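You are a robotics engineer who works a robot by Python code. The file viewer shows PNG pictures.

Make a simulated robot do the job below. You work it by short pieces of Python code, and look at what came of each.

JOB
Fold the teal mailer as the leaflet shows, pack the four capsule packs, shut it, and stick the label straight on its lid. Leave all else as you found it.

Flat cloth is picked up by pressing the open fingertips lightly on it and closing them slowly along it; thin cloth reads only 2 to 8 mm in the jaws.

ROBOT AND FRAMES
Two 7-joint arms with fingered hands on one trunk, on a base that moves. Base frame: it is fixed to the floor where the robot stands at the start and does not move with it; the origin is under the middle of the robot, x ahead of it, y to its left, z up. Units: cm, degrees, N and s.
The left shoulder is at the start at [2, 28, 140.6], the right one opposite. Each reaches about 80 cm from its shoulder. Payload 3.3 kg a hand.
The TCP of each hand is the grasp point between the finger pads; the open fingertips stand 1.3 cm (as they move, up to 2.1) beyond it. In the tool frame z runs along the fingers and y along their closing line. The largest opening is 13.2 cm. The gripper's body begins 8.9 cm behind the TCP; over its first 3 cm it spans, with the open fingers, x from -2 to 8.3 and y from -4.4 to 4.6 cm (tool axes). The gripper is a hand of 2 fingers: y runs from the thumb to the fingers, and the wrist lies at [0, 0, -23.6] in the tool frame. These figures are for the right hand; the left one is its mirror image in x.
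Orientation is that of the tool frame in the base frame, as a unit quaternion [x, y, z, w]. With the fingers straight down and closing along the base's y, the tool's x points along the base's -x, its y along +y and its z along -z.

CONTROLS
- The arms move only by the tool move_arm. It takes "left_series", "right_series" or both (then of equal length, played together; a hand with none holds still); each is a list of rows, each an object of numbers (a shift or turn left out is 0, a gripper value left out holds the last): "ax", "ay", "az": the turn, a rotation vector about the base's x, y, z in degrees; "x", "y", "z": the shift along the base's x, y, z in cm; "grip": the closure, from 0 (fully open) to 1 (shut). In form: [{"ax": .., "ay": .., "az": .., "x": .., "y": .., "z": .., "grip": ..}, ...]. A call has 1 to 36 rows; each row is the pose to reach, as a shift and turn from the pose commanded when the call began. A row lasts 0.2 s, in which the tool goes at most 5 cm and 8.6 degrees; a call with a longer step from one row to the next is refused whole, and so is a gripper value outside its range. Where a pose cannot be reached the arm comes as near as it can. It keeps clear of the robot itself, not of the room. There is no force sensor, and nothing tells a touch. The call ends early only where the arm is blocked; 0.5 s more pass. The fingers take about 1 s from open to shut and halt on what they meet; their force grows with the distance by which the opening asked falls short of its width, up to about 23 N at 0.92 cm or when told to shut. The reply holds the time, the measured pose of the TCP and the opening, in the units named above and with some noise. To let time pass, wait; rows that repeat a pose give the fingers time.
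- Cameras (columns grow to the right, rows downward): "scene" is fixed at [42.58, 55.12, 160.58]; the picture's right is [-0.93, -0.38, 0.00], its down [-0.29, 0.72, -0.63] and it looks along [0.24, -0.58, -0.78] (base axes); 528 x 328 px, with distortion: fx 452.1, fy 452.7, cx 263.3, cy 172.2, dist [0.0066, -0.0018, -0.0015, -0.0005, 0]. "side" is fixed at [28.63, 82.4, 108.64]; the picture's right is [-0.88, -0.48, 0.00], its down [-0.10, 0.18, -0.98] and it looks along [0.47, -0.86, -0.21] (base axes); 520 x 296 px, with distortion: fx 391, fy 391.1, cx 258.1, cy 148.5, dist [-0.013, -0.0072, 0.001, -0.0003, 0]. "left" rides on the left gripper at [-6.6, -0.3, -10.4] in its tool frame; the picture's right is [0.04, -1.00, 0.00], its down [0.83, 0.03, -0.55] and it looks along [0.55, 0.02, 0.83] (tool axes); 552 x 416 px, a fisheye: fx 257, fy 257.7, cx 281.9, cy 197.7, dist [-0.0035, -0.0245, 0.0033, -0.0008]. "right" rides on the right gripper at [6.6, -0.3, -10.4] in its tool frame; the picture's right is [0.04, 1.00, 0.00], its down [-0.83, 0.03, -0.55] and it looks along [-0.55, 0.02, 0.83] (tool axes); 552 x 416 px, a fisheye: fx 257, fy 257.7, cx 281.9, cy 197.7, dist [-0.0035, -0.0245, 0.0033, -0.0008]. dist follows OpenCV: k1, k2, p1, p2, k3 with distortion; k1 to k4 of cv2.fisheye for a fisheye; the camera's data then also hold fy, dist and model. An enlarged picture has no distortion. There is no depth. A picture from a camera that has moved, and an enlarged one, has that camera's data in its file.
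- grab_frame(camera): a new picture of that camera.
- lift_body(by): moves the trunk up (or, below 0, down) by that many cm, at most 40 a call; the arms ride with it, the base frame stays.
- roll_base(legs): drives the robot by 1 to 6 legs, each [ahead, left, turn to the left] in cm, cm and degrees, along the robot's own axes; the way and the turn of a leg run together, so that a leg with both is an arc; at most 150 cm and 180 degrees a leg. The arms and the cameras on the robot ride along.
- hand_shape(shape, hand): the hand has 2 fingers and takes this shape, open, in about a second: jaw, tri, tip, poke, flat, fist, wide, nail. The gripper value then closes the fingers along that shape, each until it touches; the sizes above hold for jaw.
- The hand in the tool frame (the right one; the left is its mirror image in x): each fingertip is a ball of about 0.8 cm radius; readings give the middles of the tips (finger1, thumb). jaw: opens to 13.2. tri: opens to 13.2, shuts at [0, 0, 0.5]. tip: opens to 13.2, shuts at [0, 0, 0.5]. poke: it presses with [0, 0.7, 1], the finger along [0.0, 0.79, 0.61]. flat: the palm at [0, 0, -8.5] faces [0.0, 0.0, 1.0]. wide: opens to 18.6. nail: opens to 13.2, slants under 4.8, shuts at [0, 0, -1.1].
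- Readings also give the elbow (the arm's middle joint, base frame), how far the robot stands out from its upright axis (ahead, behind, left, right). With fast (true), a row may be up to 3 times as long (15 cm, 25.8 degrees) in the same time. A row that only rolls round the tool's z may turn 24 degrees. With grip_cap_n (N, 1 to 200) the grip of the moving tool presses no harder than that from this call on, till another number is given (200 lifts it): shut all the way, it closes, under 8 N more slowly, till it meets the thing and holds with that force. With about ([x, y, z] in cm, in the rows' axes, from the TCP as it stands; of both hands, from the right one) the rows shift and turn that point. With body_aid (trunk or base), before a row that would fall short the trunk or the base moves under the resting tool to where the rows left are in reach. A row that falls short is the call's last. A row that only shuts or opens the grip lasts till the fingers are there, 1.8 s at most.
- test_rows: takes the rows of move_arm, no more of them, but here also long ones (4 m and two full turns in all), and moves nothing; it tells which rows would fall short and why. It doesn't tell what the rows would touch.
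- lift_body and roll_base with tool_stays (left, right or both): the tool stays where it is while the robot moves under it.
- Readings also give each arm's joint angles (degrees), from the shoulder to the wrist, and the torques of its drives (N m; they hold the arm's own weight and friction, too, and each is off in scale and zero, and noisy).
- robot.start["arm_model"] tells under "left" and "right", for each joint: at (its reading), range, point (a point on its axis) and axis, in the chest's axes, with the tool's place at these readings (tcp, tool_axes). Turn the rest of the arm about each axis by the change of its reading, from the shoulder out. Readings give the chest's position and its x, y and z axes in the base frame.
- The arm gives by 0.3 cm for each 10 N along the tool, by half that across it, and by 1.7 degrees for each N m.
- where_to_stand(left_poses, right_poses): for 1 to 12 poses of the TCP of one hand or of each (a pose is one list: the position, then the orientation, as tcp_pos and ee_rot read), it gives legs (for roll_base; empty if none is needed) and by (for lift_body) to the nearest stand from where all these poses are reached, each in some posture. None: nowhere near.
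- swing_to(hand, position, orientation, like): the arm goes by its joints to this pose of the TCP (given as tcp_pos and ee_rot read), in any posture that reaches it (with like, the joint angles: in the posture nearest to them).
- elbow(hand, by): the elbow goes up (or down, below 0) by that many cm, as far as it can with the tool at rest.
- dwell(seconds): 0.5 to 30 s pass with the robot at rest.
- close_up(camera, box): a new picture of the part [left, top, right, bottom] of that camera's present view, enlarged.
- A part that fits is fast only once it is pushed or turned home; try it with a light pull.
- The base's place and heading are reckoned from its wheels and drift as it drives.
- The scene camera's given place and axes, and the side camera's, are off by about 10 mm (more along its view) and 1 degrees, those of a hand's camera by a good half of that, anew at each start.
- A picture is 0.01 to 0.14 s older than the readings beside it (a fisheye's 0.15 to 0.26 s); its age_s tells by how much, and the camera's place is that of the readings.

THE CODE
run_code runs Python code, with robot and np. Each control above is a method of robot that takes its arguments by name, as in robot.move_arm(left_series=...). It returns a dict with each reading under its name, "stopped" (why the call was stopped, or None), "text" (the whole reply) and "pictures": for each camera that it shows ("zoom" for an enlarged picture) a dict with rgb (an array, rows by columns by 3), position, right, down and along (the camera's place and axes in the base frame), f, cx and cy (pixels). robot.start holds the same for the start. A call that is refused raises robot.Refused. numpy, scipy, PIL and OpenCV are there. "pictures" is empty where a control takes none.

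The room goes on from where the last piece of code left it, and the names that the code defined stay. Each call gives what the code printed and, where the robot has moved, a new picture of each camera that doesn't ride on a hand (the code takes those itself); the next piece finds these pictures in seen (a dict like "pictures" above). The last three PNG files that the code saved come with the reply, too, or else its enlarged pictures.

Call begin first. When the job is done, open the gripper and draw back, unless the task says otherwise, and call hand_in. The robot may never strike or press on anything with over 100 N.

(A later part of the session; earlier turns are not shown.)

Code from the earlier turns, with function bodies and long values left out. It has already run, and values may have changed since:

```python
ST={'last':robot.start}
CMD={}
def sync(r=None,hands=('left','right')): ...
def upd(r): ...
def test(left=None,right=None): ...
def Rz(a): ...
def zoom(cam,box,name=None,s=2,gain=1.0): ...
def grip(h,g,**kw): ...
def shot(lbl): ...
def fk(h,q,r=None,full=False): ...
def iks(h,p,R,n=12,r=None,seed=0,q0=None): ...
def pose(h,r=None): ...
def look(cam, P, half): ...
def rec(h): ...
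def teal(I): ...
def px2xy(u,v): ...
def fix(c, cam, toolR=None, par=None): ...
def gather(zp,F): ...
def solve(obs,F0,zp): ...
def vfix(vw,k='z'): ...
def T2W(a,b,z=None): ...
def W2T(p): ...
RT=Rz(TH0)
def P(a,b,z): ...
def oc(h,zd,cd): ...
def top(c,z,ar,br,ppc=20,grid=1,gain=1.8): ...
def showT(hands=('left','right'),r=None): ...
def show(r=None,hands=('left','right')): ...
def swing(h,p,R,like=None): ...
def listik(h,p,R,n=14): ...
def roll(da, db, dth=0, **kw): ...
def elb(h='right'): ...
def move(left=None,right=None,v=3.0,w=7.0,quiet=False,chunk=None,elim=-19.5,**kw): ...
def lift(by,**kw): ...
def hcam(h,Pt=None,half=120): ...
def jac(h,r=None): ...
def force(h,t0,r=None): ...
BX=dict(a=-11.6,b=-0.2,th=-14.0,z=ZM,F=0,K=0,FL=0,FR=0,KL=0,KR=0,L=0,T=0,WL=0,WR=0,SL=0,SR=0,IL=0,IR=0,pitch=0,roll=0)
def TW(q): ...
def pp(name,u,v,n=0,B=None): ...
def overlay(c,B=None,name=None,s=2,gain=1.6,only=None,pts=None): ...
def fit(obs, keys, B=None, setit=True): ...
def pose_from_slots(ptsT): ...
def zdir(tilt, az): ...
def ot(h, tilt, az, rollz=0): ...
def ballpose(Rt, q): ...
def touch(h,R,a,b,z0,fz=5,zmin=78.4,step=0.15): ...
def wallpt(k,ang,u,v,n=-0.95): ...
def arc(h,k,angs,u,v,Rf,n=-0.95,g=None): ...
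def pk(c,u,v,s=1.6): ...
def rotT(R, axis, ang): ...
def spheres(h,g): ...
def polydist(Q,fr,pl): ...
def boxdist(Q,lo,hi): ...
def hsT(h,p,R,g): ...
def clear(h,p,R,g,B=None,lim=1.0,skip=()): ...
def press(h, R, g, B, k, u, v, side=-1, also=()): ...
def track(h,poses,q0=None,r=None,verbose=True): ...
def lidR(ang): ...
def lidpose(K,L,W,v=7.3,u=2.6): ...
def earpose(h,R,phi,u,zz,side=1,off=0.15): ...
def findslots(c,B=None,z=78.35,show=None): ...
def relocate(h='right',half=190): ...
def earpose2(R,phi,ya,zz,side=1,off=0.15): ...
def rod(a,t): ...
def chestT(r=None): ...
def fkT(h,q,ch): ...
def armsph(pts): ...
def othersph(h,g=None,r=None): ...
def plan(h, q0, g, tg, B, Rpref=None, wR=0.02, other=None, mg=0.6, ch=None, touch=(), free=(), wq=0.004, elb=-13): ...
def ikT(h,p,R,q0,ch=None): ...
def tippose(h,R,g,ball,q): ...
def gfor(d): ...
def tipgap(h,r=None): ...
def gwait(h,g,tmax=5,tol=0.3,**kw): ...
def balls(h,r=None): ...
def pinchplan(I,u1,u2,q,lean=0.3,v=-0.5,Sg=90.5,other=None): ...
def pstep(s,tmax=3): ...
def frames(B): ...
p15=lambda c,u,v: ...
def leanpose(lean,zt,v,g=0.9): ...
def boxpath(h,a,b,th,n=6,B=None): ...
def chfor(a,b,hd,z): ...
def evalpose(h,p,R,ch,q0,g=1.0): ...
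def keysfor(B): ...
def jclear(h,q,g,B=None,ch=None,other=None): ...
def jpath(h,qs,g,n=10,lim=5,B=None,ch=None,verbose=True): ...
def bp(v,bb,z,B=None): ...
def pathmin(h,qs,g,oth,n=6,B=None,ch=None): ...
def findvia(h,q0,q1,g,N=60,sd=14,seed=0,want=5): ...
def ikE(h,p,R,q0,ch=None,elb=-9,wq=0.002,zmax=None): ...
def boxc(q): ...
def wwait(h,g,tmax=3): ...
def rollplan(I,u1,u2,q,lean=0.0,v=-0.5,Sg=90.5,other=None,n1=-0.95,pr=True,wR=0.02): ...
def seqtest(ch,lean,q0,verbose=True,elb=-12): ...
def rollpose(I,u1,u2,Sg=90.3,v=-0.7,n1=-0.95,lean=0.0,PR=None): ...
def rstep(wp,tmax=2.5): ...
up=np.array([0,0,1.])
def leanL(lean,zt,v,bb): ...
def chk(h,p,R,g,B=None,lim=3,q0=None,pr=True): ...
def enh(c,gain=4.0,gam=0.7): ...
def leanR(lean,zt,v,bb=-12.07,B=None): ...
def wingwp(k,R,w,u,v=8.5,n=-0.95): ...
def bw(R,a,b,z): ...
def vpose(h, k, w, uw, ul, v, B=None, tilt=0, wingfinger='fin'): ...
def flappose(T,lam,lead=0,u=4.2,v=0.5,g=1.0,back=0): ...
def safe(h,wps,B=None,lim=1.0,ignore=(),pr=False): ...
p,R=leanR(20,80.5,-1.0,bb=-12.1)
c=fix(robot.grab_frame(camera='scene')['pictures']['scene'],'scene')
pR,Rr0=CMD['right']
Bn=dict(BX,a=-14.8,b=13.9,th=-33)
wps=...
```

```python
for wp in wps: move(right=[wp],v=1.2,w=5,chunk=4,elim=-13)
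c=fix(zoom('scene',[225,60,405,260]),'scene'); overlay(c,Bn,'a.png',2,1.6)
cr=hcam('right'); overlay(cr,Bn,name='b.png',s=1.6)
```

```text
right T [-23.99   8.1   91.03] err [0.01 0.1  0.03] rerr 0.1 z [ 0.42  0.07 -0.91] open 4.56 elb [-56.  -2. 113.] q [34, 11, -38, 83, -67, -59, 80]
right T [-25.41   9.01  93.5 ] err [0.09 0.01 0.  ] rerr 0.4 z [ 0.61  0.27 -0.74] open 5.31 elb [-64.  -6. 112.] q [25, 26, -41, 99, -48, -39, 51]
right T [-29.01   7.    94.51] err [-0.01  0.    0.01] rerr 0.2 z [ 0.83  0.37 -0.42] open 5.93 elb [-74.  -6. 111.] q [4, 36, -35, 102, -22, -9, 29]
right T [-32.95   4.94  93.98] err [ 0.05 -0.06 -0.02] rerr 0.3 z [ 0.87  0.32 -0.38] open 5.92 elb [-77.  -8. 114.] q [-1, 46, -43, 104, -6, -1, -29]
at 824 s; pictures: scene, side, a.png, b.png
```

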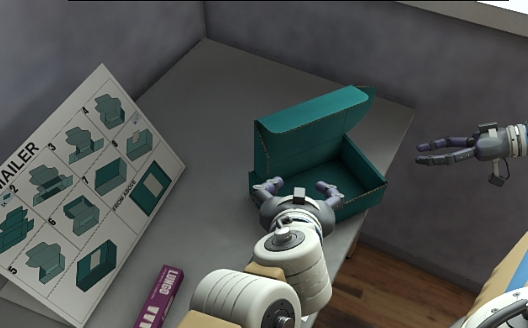

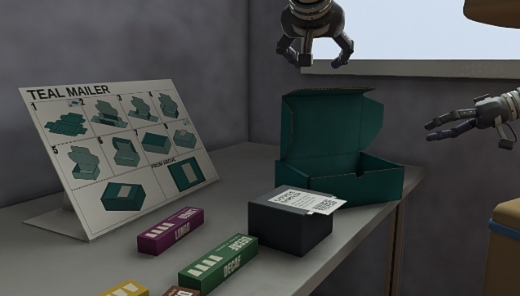

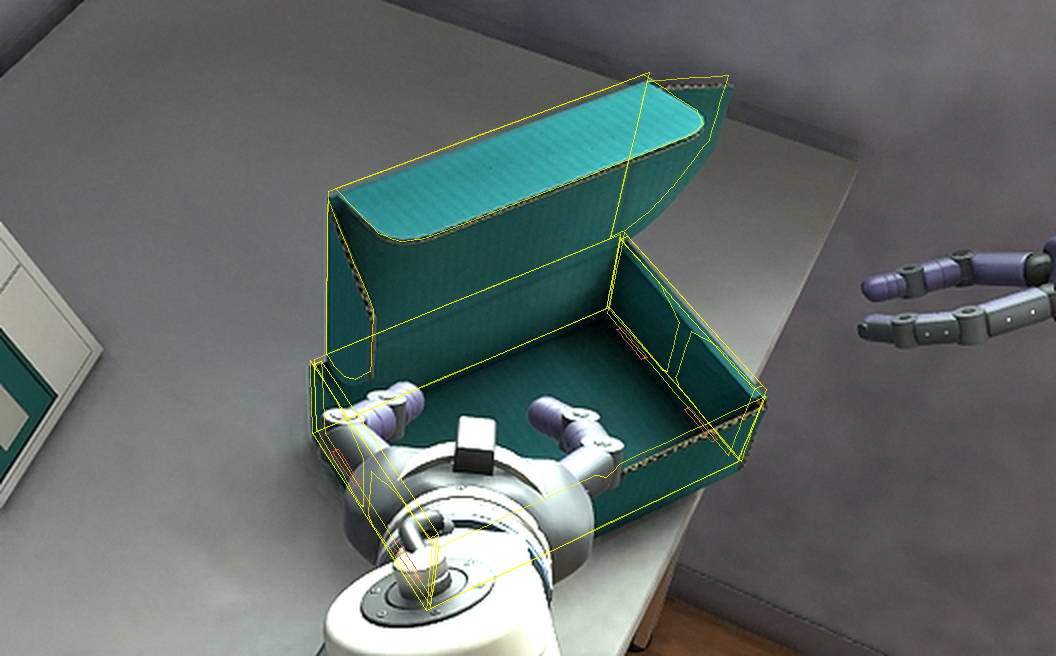

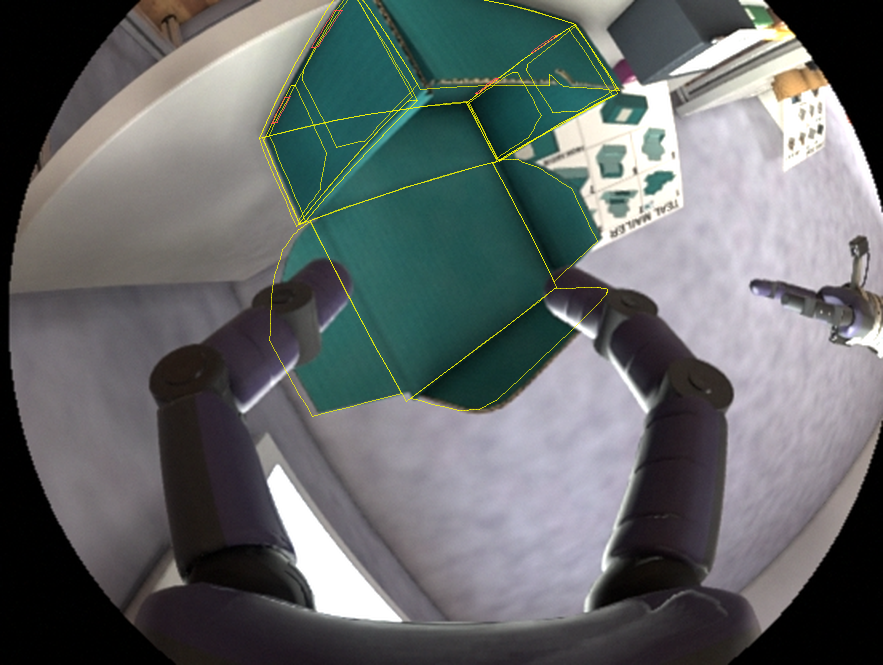

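```python
BX.update(a=-15.0,b=14.2,th=-33,WR=4,L=3)
r=upd(robot.elbow(hand='right',by=-5)); show(r,['right'])
for i in range(2):
    lift(-4.5,tool_stays='right'); show(ST['last'])
    if elb()[1]<-12: break
wps=[leanL(35,91,-8,12.1)+(0.7,),leanL(28,88,-4.5,12.1)+(0.7,),leanL(26,80.5,-0.8,12.1)+(0.7,)]
safe('left',wps,ignore=('SL','IL','FL','KL','PL','base','table','F'),lim=0.8,pr=True)
```

```text
right T [-32.98   4.98  93.98] err [ 0.02 -0.02 -0.02] rerr 0.3 z [ 0.87  0.32 -0.38] open 5.92 elb [-79.   1. 109.] q [-13, 24, -7, 102, -38, -6, -45]
chest [-59.5   35.72 131.42] None
left T [-19.03  35.13 104.59] err [0. 0. 0.] rerr 0.0 z [ 0.32 -0.79 -0.53] open 4.62 elb [-28.  80. 120.] q [23, 68, -48, 141, -21, -34, -19]
right T [-32.99   5.12  94.07] err [0. 0. 0.] rerr 0.0 z [ 0.87  0.32 -0.38] open 5.92 elb [-79.   0. 105.] q [-13, 26, -5, 113, -41, -12, -37]
chest [-59.29  35.59 126.71] None
left T [-19.    35.15 100.1 ] err [0. 0. 0.] rerr 0.0 z [ 0.32 -0.79 -0.53] open 4.62 elb [-29.  80. 113.] q [15, 64, -37, 141, -28, -34, -18]
right T [-32.94   5.09  94.1 ] err [0. 0. 0.] rerr 0.0 z [ 0.87  0.32 -0.38] open 5.92 elb [-79.  -2. 102.] q [-12, 29, -3, 122, -44, -17, -26]
   [-18.3  33.9  98.4] q [25, 56, -43, 139, -40, -46, -6] e 0.00 elb [-27.  76. 111.] {}
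   [-17.5  32.6  96.6] q [35, 47, -50, 136, -57, -56, 15] e 0.00 elb [-24.  72. 110.] {}
   [-16.8  31.4  94.9] q [60, 40, -76, 130, -69, -60, 47] e 0.01 elb [-19.  65. 115.] {}
   [-16.1  30.1  93.1] q [82, 27, -103, 123, -69, -54, 76] e 0.01 elb [-16.  58. 122.] {}
   [-15.4  28.9  91.4] q [91, 16, -114, 113, -68, -44, 90] e 0.00 elb [-17.  52. 126.] {}
   [-13.9  27.9  89.9] q [90, 16, -114, 106, -62, -38, 80] e 0.00 elb [-17.  52. 125.] {}
   [-12.4  26.9  88.4] q [88, 15, -114, 97, -58, -32, 72] e 0.00 elb [-17.  52. 125.] {'FL': 'thuT 2.4', 'SL': 'thuT 2.2', 'PL': 'finT 2.1', 'IL': 'finT 2.1'}
   [-11.6  26.4  86.6] q [86, 14, -115, 91, -54, -31, 68] e 0.00 elb [-18.  51. 123.] {'FL': 'thuT 1.5', 'SL': 'thuT 1.5', 'PL': 'finT 1.5', 'IL': 'finT 1.5'}
   [-10.8  25.9  84.7] q [84, 12, -116, 86, -50, -29, 64] e 0.00 elb [-18.  51. 122.] {'FL': 'thuT 1.5', 'SL': 'thuT 1.5', 'PL': 'thu2 1.9', 'IL': 'finT 1.5'}
   [-10.   25.4  82.8] q [82, 11, -118, 80, -47, -27, 60] e 0.00 elb [-18.  50. 121.] {'FL': 'thuT 1.4', 'KL': 'thuT 2.3', 'SL': 'thuT 1.5', 'PL': 'thu2 2.5', 'IL': 'finT 1.5', 'disp': 'cam 2.9'}
   [-9.3 24.9 80.9] q [79, 9, -119, 73, -44, -25, 57] e 0.00 elb [-19.  49. 120.] {'base': 'finT 1.4', 'F': 'cam 2.0', 'FL': 'thuT 1.4', 'KL': 'thuT 1.8', 'SL': 'thuT 1.5', 'PL': 'fin0 2.6', 'IL': 'finT 1.5', 'table': 'thuT 1.7', 'disp': 'cam 2.1'}
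safe? left e 0.01 q [79, 9, -119, 73, -44, -25, 57] {'base': (1.4, 'finT'), 'F': (2.0, 'cam'), 'FL': (1.4, 'thuT'), 'KL': (1.8, 'thuT'), 'SL': (1.5, 'thuT'), 'PL': (1.5, 'finT'), 'IL': (1.5, 'finT'), 'table': (1.7, 'thuT'), 'disp': (2.1, 'cam')}
Traceback (most recent call last):
  File "code174", line 7, in <module>
    safe('left',wps,ignore=('SL','IL','FL','KL','PL','base','table','F'),lim=0.8,pr=True)
    ~~~~^^^^^^^^^^^^^^^^^^^^^^^^^^^^^^^^^^^^^^^^^^^^^^^^^^^^^^^^^^^^^^^^^^^^^^^^^^^^^^^^^
  File "code168", line 14, in safe
    if bad or em>0.3: raise RuntimeError('not safe: %s e %.2f'%(bad,em))
                      ^^^^^^^^^^^^^^^^^^^^^^^^^^^^^^^^^^^^^^^^^^^^^^^^^^
RuntimeError: not safe: {'disp': (2.1, 'cam')} e 0.01
at 828 s; pictures: scene, side
```

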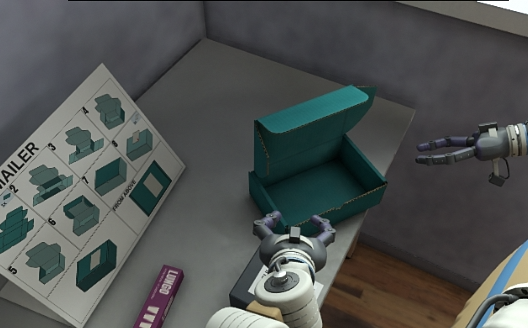

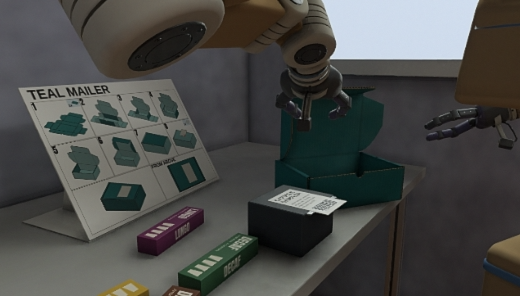

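```python
r=upd(robot.elbow(hand='left',by=10)); show(r,['left']); sync(hands=['left'])
wps=[leanL(35,91,-8,12.1)+(0.7,),leanL(25,88,-3.5,12.1)+(0.7,),leanL(21,80.7,-1.2,12.1)+(0.7,)]
safe('left',wps,ignore=('SL','IL','FL','KL','PL','base','table','F'),lim=0.5)
move(left=wps[:2],v=1.5,w=5)
cl=hcam('left'); overlay(cl,name='b.png',s=1.4)
move(left=wps[2:],v=1.0,w=5)
gwait('left',0.86,tmax=1.5); grip('left',1.0,grip_cap_n=20); upd(robot.dwell(seconds=1.0)); print(tipgap('left'),np.round([boxc(b) for b in balls('left')],2).tolist())
pth=boxpath('left',-14.5,14.5,-76,n=5); q=np.array(ST['last']['left_joint angles'])
for t,wp in zip(np.linspace(0,1,6)[1:],pth): q,e,o=chk('left',*wp[:2],1.0,dict(BX,a=-15+0.5*t,b=14.2+.3*t,th=-33-43*t),lim=0,q0=q)
```

```text
left T [-19.09  35.05  99.97] err [-0.09 -0.1  -0.13] rerr 0.2 z [ 0.32 -0.79 -0.53] open 4.62 elb [-23.  78. 123.] q [78, 70, -120, 141, 8, -34, -22]
safe? left e 0.01 q [80, 6, -118, 68, -47, -17, 56] {'base': (1.6, 'finT'), 'F': (2.5, 'cam'), 'FL': (1.4, 'thuT'), 'KL': (2.0, 'thuT'), 'WL': (3.0, 'bump'), 'SL': (1.5, 'thuT'), 'PL': (1.5, 'finT'), 'IL': (1.5, 'finT'), 'table': (1.9, 'thuT'), 'disp': (2.9, 'cam')}
left T [-11.5   26.5   88.45] err [0.01 0.14 0.01] rerr 0.3 z [ 0.36 -0.23 -0.91] open 4.01 elb [-18.  50. 127.] q [94, 12, -121, 94, -53, -23, 74]
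left T [-9.4  25.1  81.09] err [ 0.16  0.   -0.06] rerr 0.3 z [ 0.3  -0.2  -0.93] open 4.01 elb [-19.  48. 122.] q [83, 7, -124, 72, -44, -16, 61]
   g 0.86 gap 3.26 want 3.43 after 0.0 s [[0.0, 1.58, 0.5], [-0.03, -1.68, 0.49]]
1.7651345557775475 [[-1.09, 11.38, 80.62], [-1.04, 13.14, 80.73]]
   [-7.9 24.2 81.1] q [83, 5, -127, 65, -39, -8, 49] e 0.00 elb [-19.  47. 121.] {'FL': 'thuT -0.8', 'SL': 'thuT -0.7', 'IL': 'finT -0.6'}
   [-6.4 23.1 81.1] q [83, 4, -129, 57, -35, 0, 39] e 0.00 elb [-20.  47. 121.] {'FL': 'thuT -0.8', 'SL': 'thuT -0.7', 'IL': 'finT -0.6'}
   [-5.1 21.8 81.1] q [81, 1, -129, 46, -33, 9, 27] e 0.00 elb [-21.  46. 120.] {'FL': 'thuT -0.8', 'SL': 'thuT -0.7', 'IL': 'finT -0.6'}
   [-4.  20.4 81.1] q [75, -6, -131, 24, -34, 23, 13] e 0.01 elb [-23.  43. 117.] {'FL': 'thuT -0.8', 'SL': 'thuT -0.7', 'IL': 'finT -0.6'}
   [-3.1 18.8 81.1] q [72, -10, -147, 14, -21, 37, 19] e 0.88 elb [-25.  42. 116.] {'FL': 'thu2 -0.9', 'SL': 'thuT -0.9', 'IL': 'thuT -0.4'}
at 840 s; pictures: scene, side, b.png
```

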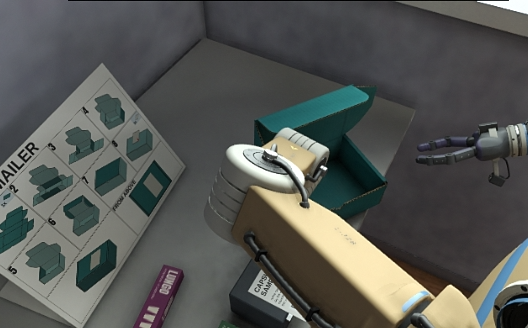

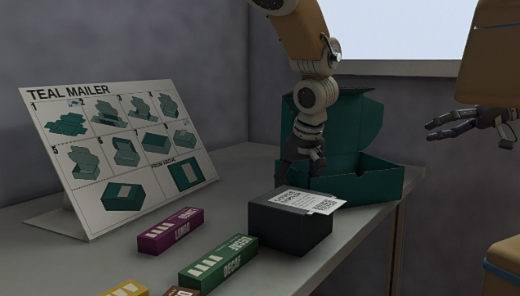

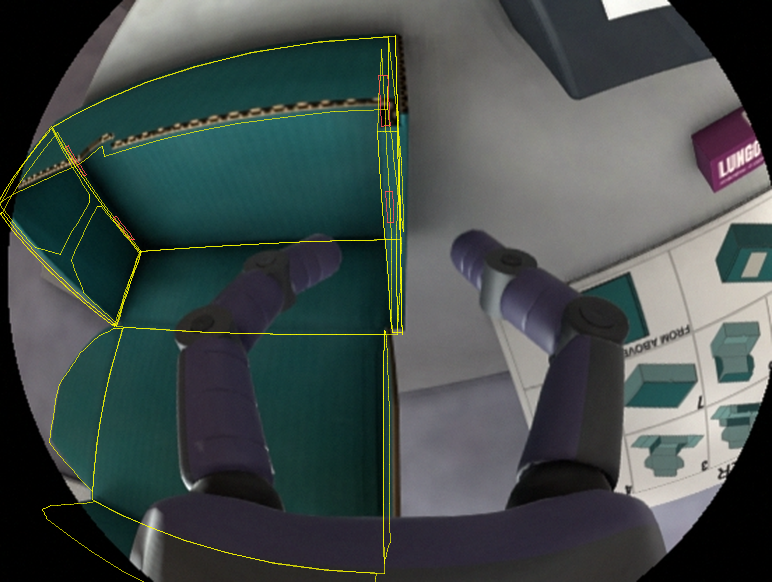

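```python
wps=[(P(-40,3,89),ot('right',70,18,-160),0.55)]; safe('right',wps); move(right=wps,v=1.5,chunk=3,elim=-14)
move(left=pth[:3],v=0.8,w=2.5); BX.update(a=-14.7,b=14.38,th=-58.8)
gwait('left',0.87,tmax=1.5)
p,R=leanL(37,80.5,-0.5,12.2); safe('left',[(p,R,0.87)],ignore=('SL','IL','FL','KL','PL','base','table','F'),lim=0.5); move(left=[(p,R,0.87)],v=0.5,w=3,quiet=True)
grip('left',1.0); upd(robot.dwell(seconds=1.0))
pth=boxpath('left',-14.3,14.5,-77,n=3); test(left=pth)
move(left=pth,v=0.8,w=2.5); BX.update(a=-14.3,b=14.5,th=-77)
cr=hcam('right'); overlay(cr,name='b.png',s=1.6)
c=fix(zoom('scene',[225,60,425,260]),'scene'); overlay(c,BX,'a.png',2,1.6)
```

```text
safe? right e 0.00 q [-29, 30, 3, 117, -37, 0, -49] {}
right T [-39.96   2.78  88.76] err [ 0.04 -0.22 -0.24] rerr 0.4 z [ 0.9   0.29 -0.34] open 5.92 elb [-86.   1. 104.] q [-29, 31, 3, 116, -36, 1, -50]
left T [-5.03 21.82 81.07] err [ 0.03  0.   -0.08] rerr 0.5 z [ 0.18 -0.31 -0.93] open 0.53 elb [-20.  46. 120.] q [80, 3, -126, 47, -35, 8, 25]
   g 0.87 gap 3.18 want 3.29 after 0.0 s [[0.02, 1.55, 0.47], [0.0, -1.63, 0.54]]
safe? left e 0.00 q [77, 14, -126, 64, -15, -11, 21] {'base': (1.4, 'finT'), 'F': (1.6, 'body'), 'FL': (0.2, 'thuT'), 'KL': (0.7, 'thuT'), 'SL': (0.3, 'thuT'), 'PL': (1.5, 'body'), 'IL': (0.2, 'finT'), 'table': (1.7, 'finT'), 'disp': (0.6, 'cam')}
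Traceback (most recent call last):
  File "code176", line 4, in <module>
    p,R=leanL(37,80.5,-0.5,12.2); safe('left',[(p,R,0.87)],ignore=('SL','IL','FL','KL','PL','base','table','F'),lim=0.5); move(left=[(p,R,0.87)],v=0.5,w=3,quiet=True)
                                  ~~~~^^^^^^^^^^^^^^^^^^^^^^^^^^^^^^^^^^^^^^^^^^^^^^^^^^^^^^^^^^^^^^^^^^^^^^^^^^^^^^^^^^
  File "code168", line 14, in safe
    if bad or em>0.3: raise RuntimeError('not safe: %s e %.2f'%(bad,em))
                      ^^^^^^^^^^^^^^^^^^^^^^^^^^^^^^^^^^^^^^^^^^^^^^^^^^
RuntimeError: not safe: {'disp': (0.6, 'cam')} e 0.00
at 847 s; pictures: scene, side
```

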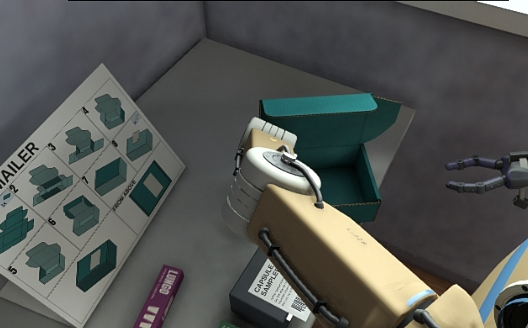

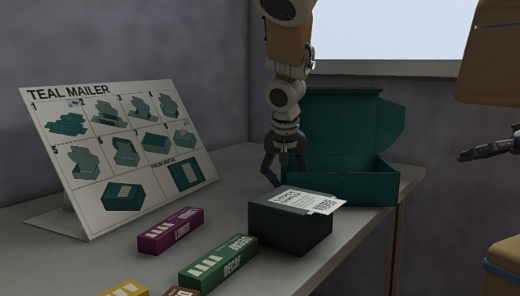

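```python
p,R=leanL(28,80.7,0.3,12.2); safe('left',[(p,R,0.87)],ignore=('SL','IL','FL','KL','PL','base','table','F'),lim=0.0); move(left=[(p,R,0.87)],v=0.5,w=3,quiet=True)
grip('left',1.0); upd(robot.dwell(seconds=1.0))
pth=boxpath('left',-14.8,14.5,-77,n=3); q=np.array(ST['last']['left_joint angles']); ok=True
for t,wp in zip(np.linspace(0,1,4)[1:],pth):
    q,e,o=chk('left',*wp[:2],1.0,dict(BX,a=-14.7-0.1*t,b=14.38+.12*t,th=-58.8-18.2*t),lim=0,q0=q); ok&=e<0.1 and o['disp'][0]>2
if ok: move(left=pth,v=0.8,w=2.5); BX.update(a=-14.8,b=14.5,th=-77)
cr=hcam('right'); overlay(cr,name='b.png',s=1.6)
c=fix(zoom('scene',[225,60,425,260]),'scene'); overlay(c,BX,'a.png',2,1.6)
```

```text
safe? left e 0.00 q [78, 5, -126, 50, -27, 1, 24] {'base': (1.6, 'finT'), 'F': (1.2, 'cam'), 'FL': (0.5, 'thuT'), 'KL': (0.4, 'thuT'), 'WL': (3.3, 'bump'), 'SL': (0.4, 'thuT'), 'PL': (1.8, 'cam'), 'IL': (0.2, 'finT'), 'table': (1.9, 'finT'), 'disp': (2.7, 'cam')}
   [-3.7 19.5 81.1] q [77, 2, -128, 41, -25, 11, 19] e 0.00 elb [-21.  46. 118.] {'FL': 'thu2 -0.2', 'KL': 'thuT -0.6', 'SL': 'thuT -0.6', 'IL': 'finT -0.7'}
   [-3.2 18.4 81.1] q [73, -4, -130, 24, -25, 23, 11] e 0.00 elb [-23.  44. 117.] {'FL': 'thu2 -0.2', 'KL': 'thuT -0.6', 'SL': 'thuT -0.6', 'IL': 'finT -0.7'}
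   [-2.9 17.2 81.1] q [70, -9, -147, 13, -11, 35, 22] e 0.59 elb [-25.  43. 115.] {'FL': 'thu2 -0.6', 'KL': 'thuT -0.4', 'SL': 'thuT -0.8', 'IL': 'finT -0.5'}
at 850 s; pictures: scene, side, b.png, a.png
```

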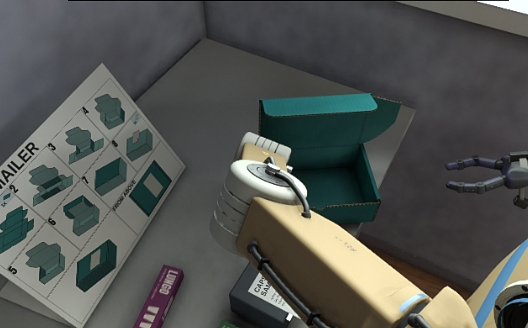

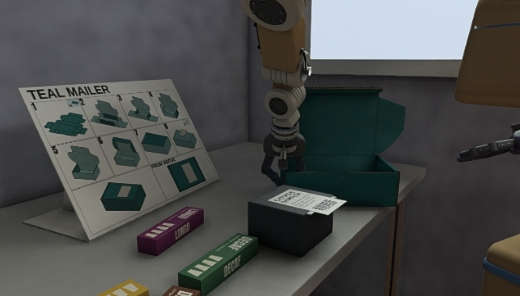

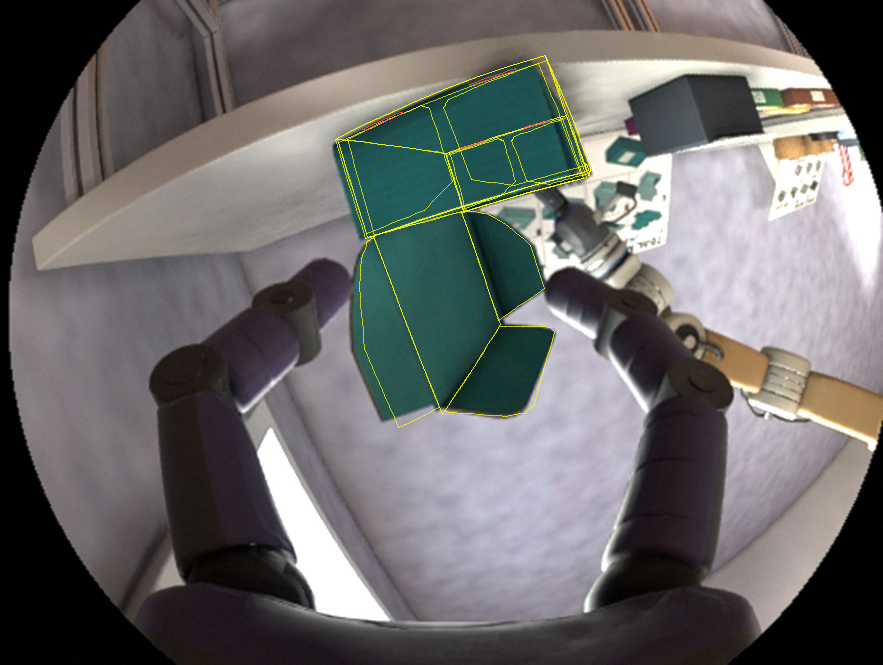

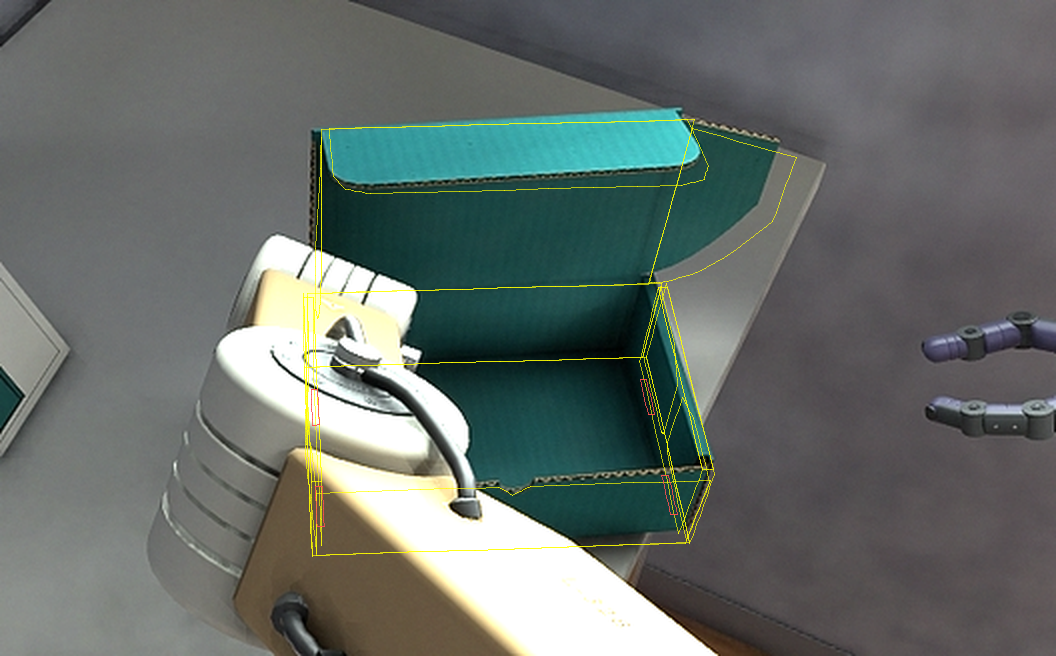

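```python
lift(-4,tool_stays='both'); show(ST['last'])
pth=boxpath('left',-15.2,14.7,-76,n=3); q=np.array(ST['last']['left_joint angles']); ok=True
for t,wp in zip(np.linspace(0,1,4)[1:],pth):
    q,e,o=chk('left',*wp[:2],1.0,dict(BX,a=-14.7-0.5*t,b=14.38+.3*t,th=-58.8-17.2*t),lim=0,q0=q); ok&=e<0.1 and o['disp'][0]>2
if ok: move(left=pth,v=0.8,w=2.5); BX.update(a=-15.2,b=14.7,th=-74)
cr=hcam('right'); overlay(cr,name='b.png',s=1.6)
c=fix(zoom('scene',[225,60,425,260]),'scene'); overlay(c,BX,'a.png',2,1.6)
```

```text
chest [-59.26  35.38 122.75] None
left T [-4.08 20.73 81.06] err [0. 0. 0.] rerr 0.0 z [ 0.24 -0.4  -0.88] open 0.69 elb [-18.  49. 119.] q [85, 10, -123, 62, -32, -2, 26]
right T [-39.91   2.91  88.92] err [0. 0. 0.] rerr 0.0 z [ 0.9   0.29 -0.34] open 5.92 elb [-87.  -0. 101.] q [-31, 33, 7, 126, -37, -3, -42]
   [-3.7 19.7 81.1] q [84, 7, -125, 53, -30, 6, 20] e 0.00 elb [-19.  48. 118.] {'FL': 'thu2 -0.1', 'KL': 'thuT -0.4', 'SL': 'thuT -0.4', 'IL': 'finT -0.9'}
   [-3.4 18.7 81.1] q [83, 4, -127, 46, -28, 14, 15] e 0.00 elb [-20.  47. 117.] {'FL': 'thu2 -0.1', 'KL': 'thuT -0.4', 'SL': 'thuT -0.4', 'IL': 'finT -0.9'}
   [-3.2 17.6 81.1] q [81, -1, -129, 35, -27, 23, 10] e 0.00 elb [-21.  45. 116.] {'FL': 'thu2 -0.1', 'KL': 'thuT -0.4', 'SL': 'thuT -0.4', 'IL': 'finT -0.9'}
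left T [-3.23 17.51 80.94] err [-0.05 -0.12 -0.12] rerr 0.4 z [ 0.11 -0.45 -0.88] open 0.69 elb [-21.  45. 117.] q [82, 0, -129, 38, -27, 22, 10]
at 855 s; pictures: scene, side, b.png, a.png
```

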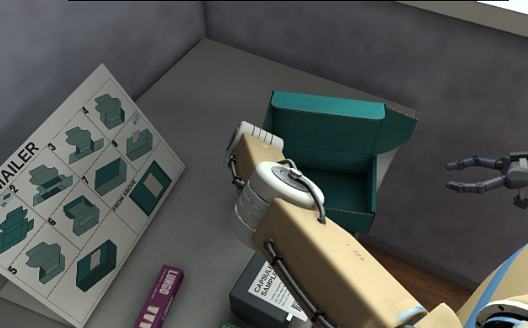

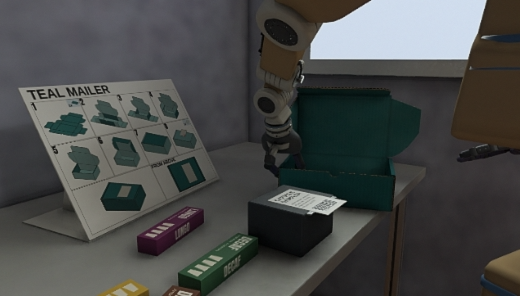

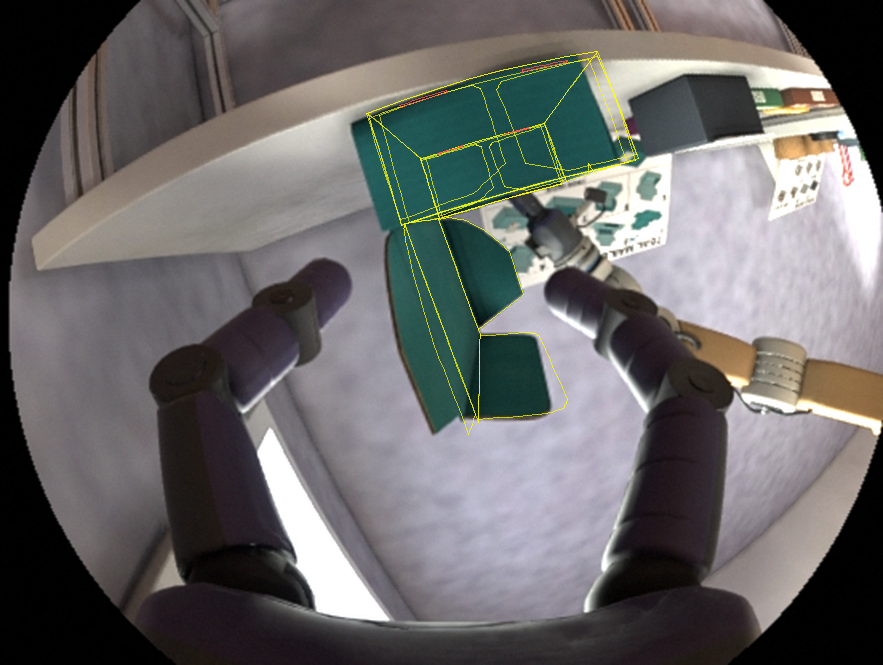

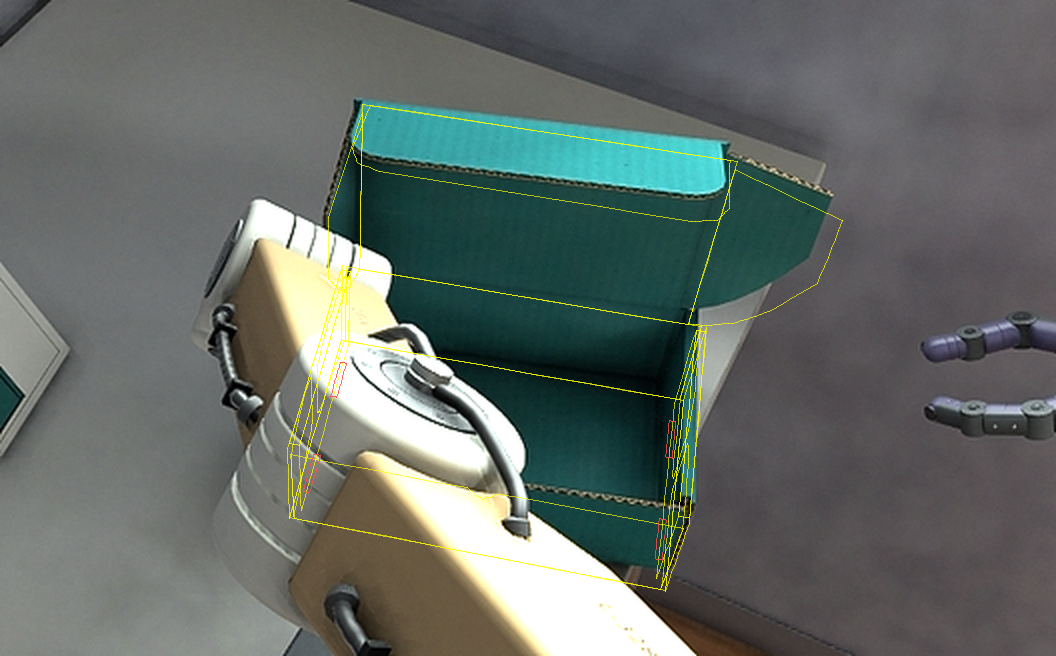

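```python
obs=[pk(c,356,100,2)+('L',15.4,11.25,0),pk(c,729,144,2)+('L',15.4,-11.25,0),pk(c,832,194,2)+('WR',6.85,12.4,0),pk(c,688,508,2)+('F',7.8,-12.15,0),pk(c,667,567,2)+('base',-8.0,-12.6,-0.15),pk(c,696,310,2)+('K',7.85,-12.15,0),pk(cr,352,124,1.6)+('base',8,-12.6,-0.15),pk(cr,434,433,1.6)+('WR',6.85,12.4,0)]
BX['F']=86; fit(obs,['a','b','th','L','WR']); print(np.round([boxc(b) for b in balls('left')],2).tolist())
gwait('left',0.7,tmax=1.5,grip_cap_n=200); sync(hands=['left']); pL,Rl=CMD['left']
wps=[leanL(30,88.5,-4.5,12.1)+(0.7,),leanL(30,88.5,-3.5,6)+(0.6,),leanL(30,86,-2,-1.5)+(0.5,),leanL(28,80.0,-1.0,-2)+(0.5,)]
safe('left',wps,ignore=('SL','IL','FL','KL','PL','base','table'),lim=0.6)
move(left=wps,v=1.5,w=5)
Rh=wps[-1][1]; tL=np.array(ST['last']['left_joint torques'])
for z in np.arange(79.5,78.4,-0.15):
    move(left=[leanL(28,z,-1.0,-2)],v=0.3,quiet=True); f=force('left',tL); print('%.2f'%z,f,balls('left')[:,2])
    if -f[2]>11: break
cl=hcam('left'); overlay(cl,name='b.png',s=1.4)
c=fix(zoom('scene',[225,60,425,260]),'scene'); overlay(c,BX,'a.png',2,1.6)
```

```text
{'a': -14.6, 'b': 13.78, 'th': -71.59, 'L': 3.69, 'WR': -0.09} res [0.14 0.08 0.03 0.17 0.37 0.22 0.41 0.23]
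[[0.21, 11.06, 80.55], [0.31, 12.88, 80.63]]
   g 0.70 gap 5.64 want 5.55 after 0.0 s [[-0.05, 2.86, 0.5], [0.01, -2.78, 0.51]]
safe? left e 0.00 q [85, 0, -123, 72, -33, -10, 28] {'base': (0.8, 'finT'), 'F': (2.0, 'cam'), 'FL': (1.2, 'thuT'), 'FR': (2.9, 'fin1'), 'KL': (1.7, 'thuT'), 'SL': (1.4, 'thuT'), 'PL': (1.5, 'thuT'), 'IL': (1.5, 'thuT'), 'SR': (3.2, 'fin1'), 'PR': (2.8, 'fin1'), 'IR': (2.6, 'fin1'), 'table': (1.1, 'finT')}
left T [-16.84  14.33  80.29] err [ 0.04  0.02 -0.13] rerr 0.5 z [ 0.15 -0.45 -0.88] open 6.45 elb [-20.  46. 118.] q [84, 2, -119, 73, -34, -12, 26]
79.50 [ 1.02 -2.22 -3.17] [79.53 79.52]
79.35 [-0.25  0.3  -1.24] [79.37 79.35]
79.20 [ 0.81 -2.38 -5.8 ] [79.4  79.37]
79.05 [ 0.61 -1.68 -7.82] [79.38 79.35]
78.90 [ -0.48  -0.38 -10.8 ] [79.37 79.39]
78.75 [  1.06  -2.51 -15.45] [79.38 79.34]
at 866 s; pictures: scene, side, b.png, a.png
```

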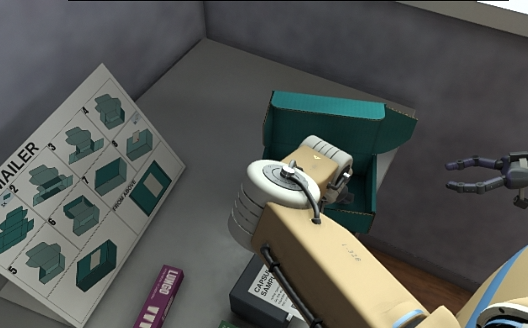

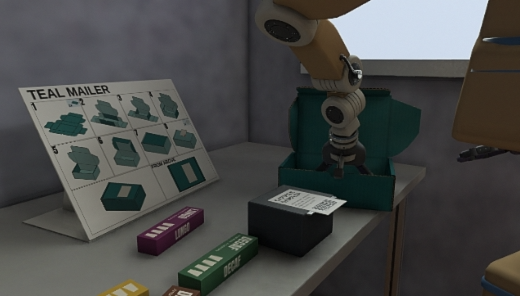

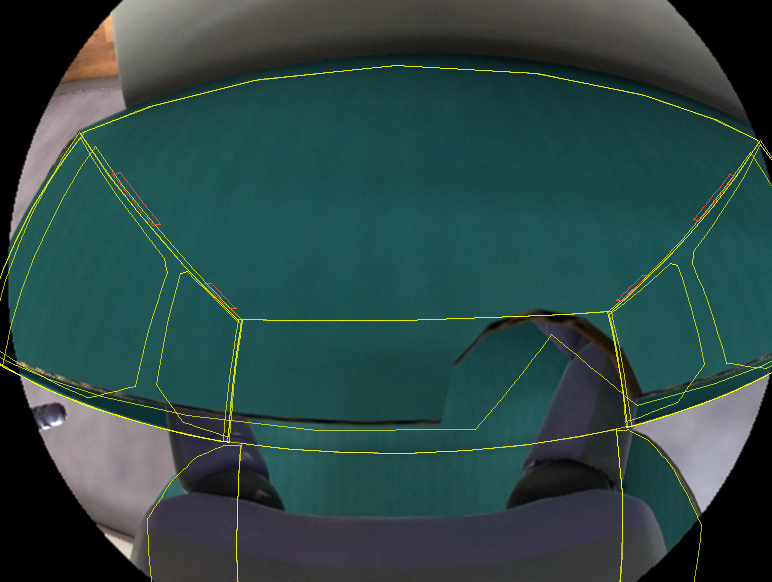

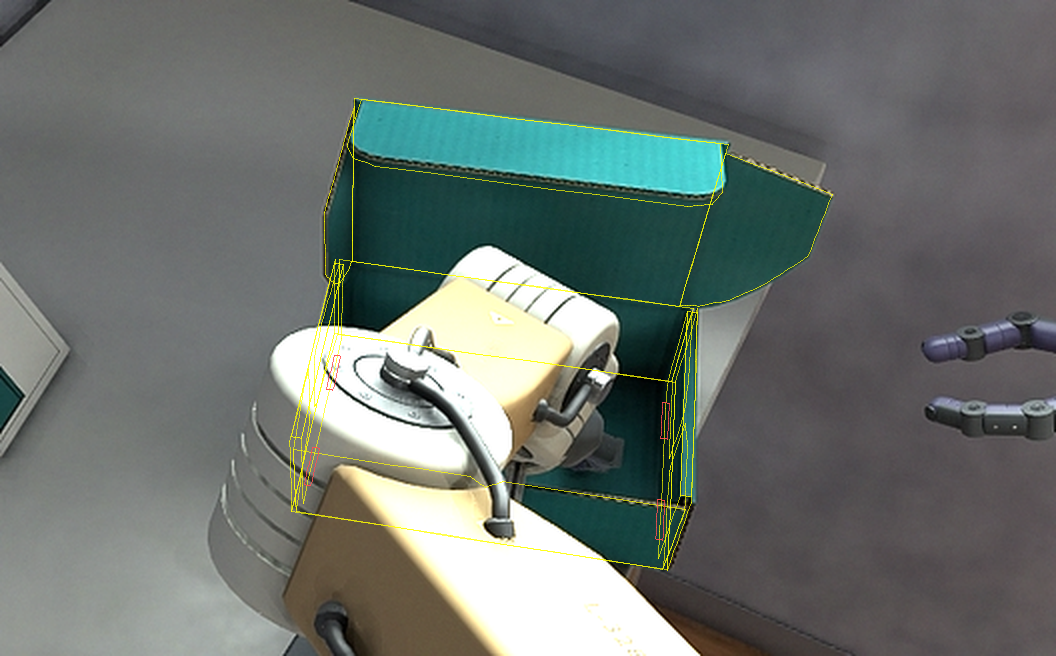

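```python
BX['T']=73
lift(5,tool_stays='both'); show(ST['last']); print(balls('left')[:,2])
VR=[vpose('right','WR',w,uw,ul,8.8,tilt=22)[0] for w,uw,ul in [(90,5.7,2.6),(105,5.6,3.4),(118,5.5,4.0),(127,5.5,4.3)]]
R90=VR[0][1]; z=RT.inv().apply(R90.apply([0,0,1])); print(z,RT.inv().apply(R90.apply([1,0,0])))
PW=[]
for (a,b,dz) in [(9.4,-21,-20),(9.2,-17.3,-20),(7,-17.3,-20),(5,-17.0,-18),(2.6,-15.9,-14),(1.0,-14.1,-8),(1.0,-12.7,-3)]:
    R=Rz(dz)*R90; PW.append((tippose('right',R,0.55,'fin',W2T(bp(a,b,94.3))),R,0.55))
q=np.array(ST['last']['right_joint angles'])
for wp,w in zip(PW+VR,[0,0,10,33,58,78,88,90,105,118,127]): print(w,end=''); q,e,o=chk('right',*wp,dict(BX,WR=w),q0=q,lim=2.5)
```

```text
chest [-59.62  35.63 127.62] None
left T [-16.68  14.25  79.66] err [0. 0. 0.] rerr 0.0 z [ 0.15 -0.45 -0.88] open 6.59 elb [-22.  44. 119.] q [75, -2, -123, 60, -28, -9, 20]
right T [-39.99   2.77  88.77] err [0. 0. 0.] rerr 0.0 z [ 0.9   0.29 -0.34] open 5.92 elb [-86.   1. 104.] q [-28, 30, 2, 114, -36, 2, -51]
[79.21 79.25]
[ 0.64  0.65 -0.4 ] [-0.24 -0.32 -0.92]
0   [-30.3  -5.3  94.7] q [8, 40, -4, 97, -55, 2, -59] e 0.00 elb [-74.  -9. 106.] {'WR': 'finT 2.5'}
0   [-26.9  -3.9  94.7] q [14, 36, -9, 94, -54, -2, -60] e 0.00 elb [-71.  -9. 105.] {'WR': 'fin2 0.1'}
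10   [-27.5  -1.8  94.7] q [10, 35, -8, 99, -53, -5, -58] e 0.00 elb [-72.  -8. 104.] {'WR': 'fin2 -0.8'}
33   [-27.8   0.2  94.7] q [10, 34, -9, 101, -53, -6, -58] e 0.00 elb [-72.  -7. 104.] {'WR': 'finT 0.0'}
58   [-27.2   2.9  94.7] q [12, 32, -12, 100, -55, -6, -59] e 0.00 elb [-70.  -7. 104.] {'WR': 'finT 0.4'}
78   [-25.7   5.2  94.7] q [19, 30, -17, 94, -59, -4, -62] e 0.00 elb [-67.  -7. 104.] {'L': 'thuT -0.4', 'WR': 'thuT -0.4'}
88   [-24.1   5.8  94.7] q [26, 28, -21, 85, -62, 0, -65] e 0.00 elb [-64.  -8. 105.] {'L': 'thuT -0.7', 'WR': 'finT 0.3'}
90   [-23.2   5.3  94.9] q [32, 28, -23, 78, -65, 4, -68] e 0.00 elb [-62.  -9. 107.] {'L': 'thuT 0.0', 'WR': 'finT -0.0'}
105   [-22.1   5.6  94.9] q [29, 26, -22, 82, -61, -1, -66] e 0.00 elb [-63.  -7. 106.] {'L': 'thuT 0.0', 'WR': 'finT -0.0'}
118   [-21.2   5.8  94.9] q [27, 25, -21, 84, -57, -5, -64] e 0.00 elb [-63.  -7. 105.] {'L': 'thuT 0.0', 'WR': 'finT -0.0'}
127   [-20.6   5.8  94.9] q [25, 24, -20, 87, -54, -8, -63] e 0.00 elb [-64.  -6. 104.] {'L': 'thuT 0.0', 'WR': 'finT -0.0'}
at 867 s; pictures: scene, side
```

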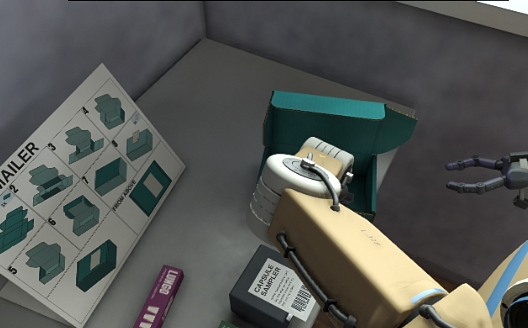

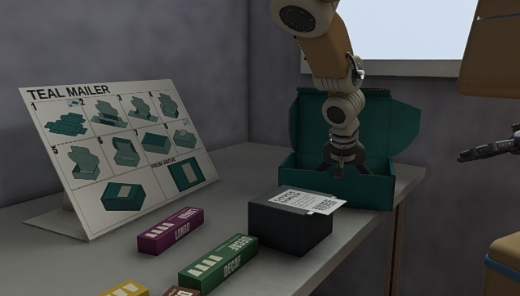

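```python
PW=[]
for (a,b,dz) in [(9.6,-21.5,-20),(9.4,-17.3,-20),(7,-17.3,-20),(5,-17.0,-18),(2.6,-15.9,-14),(1.2,-14.1,-8),(1.2,-12.7,-3)]:
    R=Rz(dz)*R90; PW.append((tippose('right',R,0.45,'fin',W2T(bp(a,b,94.3))),R,0.45))
safe('right',PW[:1]); move(right=PW[:1],v=1.5,w=5,chunk=3,elim=-15)
cr=hcam('right'); overlay(cr,name='b.png',s=1.4)
move(right=PW[1:],v=0.6,w=3,chunk=6,elim=-15)
move(right=VR[:1],v=0.4,w=3,chunk=6,elim=-15); gwait('right',VR[0][2],tmax=1.5)
c=fix(zoom('scene',[225,60,425,260]),'scene'); overlay(c,dict(BX,WR=90),'a.png',2,1.6)
```

```text
safe? right e 0.00 q [8, 39, -2, 95, -57, 3, -60] {'WR': (3.0, 'finT'), 'window': (3.4, 'j5')}
right T [-30.3   -6.17  94.88] err [0.13 0.06 0.17] rerr 0.2 z [ 0.83  0.39 -0.4 ] open 7.14 elb [-74. -11. 107.] q [8, 44, -8, 99, -50, 4, -56]
right T [-23.56   5.14  94.76] err [ 0.04 -0.01  0.05] rerr 0.2 z [ 0.68  0.62 -0.4 ] open 7.41 elb [-64.  -9. 106.] q [28, 31, -25, 86, -59, 3, -63]
right T [-23.08   5.24  94.96] err [ 0.09 -0.03  0.06] rerr 0.1 z [ 0.65  0.65 -0.4 ] open 5.89 elb [-63.  -9. 107.] q [32, 30, -27, 81, -61, 6, -66]
   g 0.55 gap 7.74 want 7.54 after 0.5 s [[0.09, 3.85, 0.51], [-0.05, -3.89, 0.51]]
at 882 s; pictures: scene, side, b.png, a.png
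```

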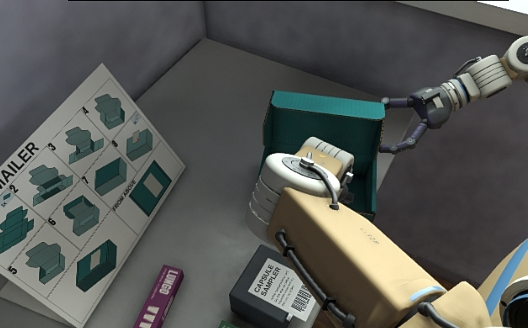

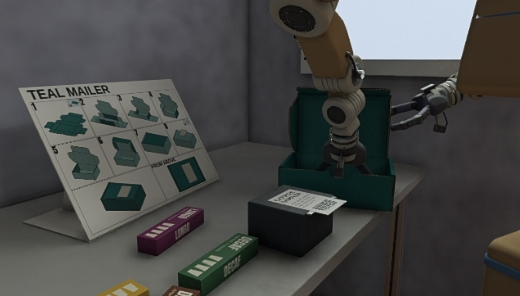

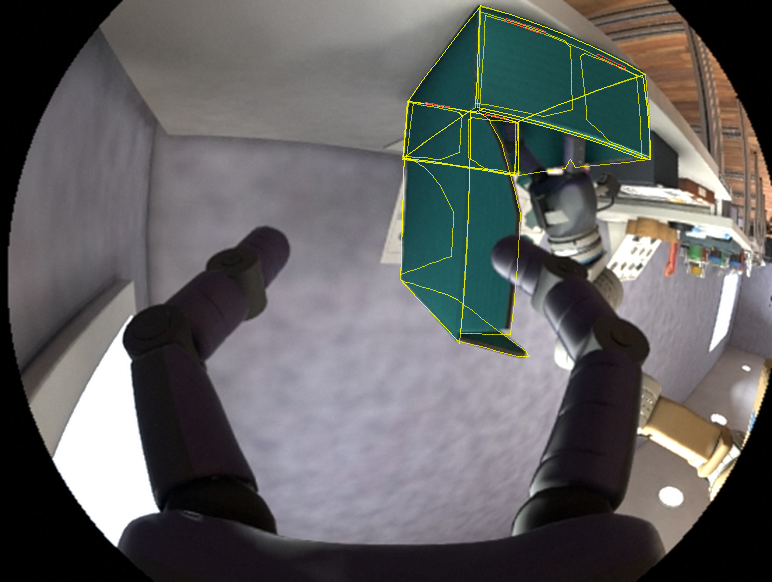

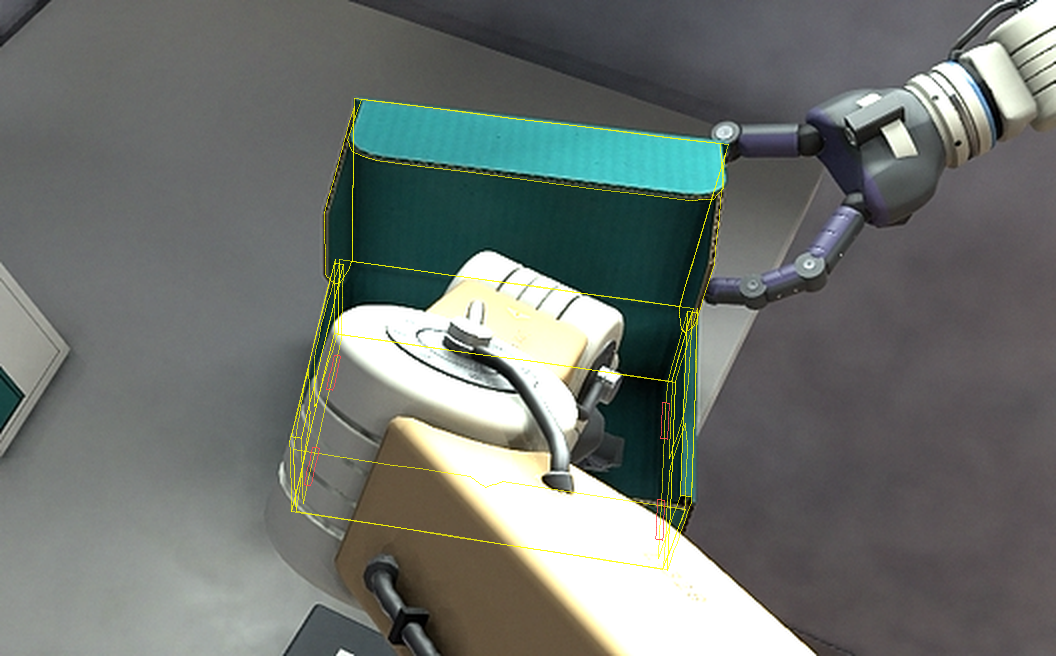

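```python
move(right=VR[1:],v=0.4,w=2,chunk=6,elim=-15); gwait('right',VR[-1][2],tmax=2)
c=fix(zoom('scene',[300,70,425,200]),'scene'); overlay(c,dict(BX,WR=127),'a.png',1.5,1.8)
p90,R90,g90=VR[0]; zt=R90.apply([0,0,1]); zh=zt*[1,1,0]; zh/=np.linalg.norm(zh)
Bv=RT.apply(Rz(BX['th']).apply([0,1,0]))
back=[VR[2],VR[1],VR[0],(p90-3*zh-1*Bv,Rz(-8)*R90,0.5),(p90-3*zh-7*Bv,Rz(-18)*R90,0.5)]
move(right=back,v=0.8,w=3,chunk=5,elim=-15)
c=fix(zoom('scene',[300,70,425,200]),'scene'); overlay(c,dict(BX,WR=85),'c.png',1.5,1.8)
cr=hcam('right'); overlay(cr,dict(BX,WR=85),name='b.png',s=1.4)
```

```text
right T [-20.49   5.8   94.99] err [ 0.16 -0.02  0.08] rerr 0.3 z [ 0.76  0.51 -0.39] open 4.7 elb [-64.  -7. 105.] q [25, 27, -24, 90, -51, -7, -61]
   g 0.65 gap 6.17 want 6.17 after 0.0 s [[0.04, 3.11, 0.52], [-0.08, -3.06, 0.44]]
right T [-31.82   0.93  95.04] err [ 0.1  -0.    0.14] rerr 0.3 z [ 0.82  0.42 -0.4 ] open 6.45 elb [-77.  -8. 105.] q [0, 41, -8, 112, -47, -4, -54]
at 891 s; pictures: scene, side, a.png, c.png, b.png
```

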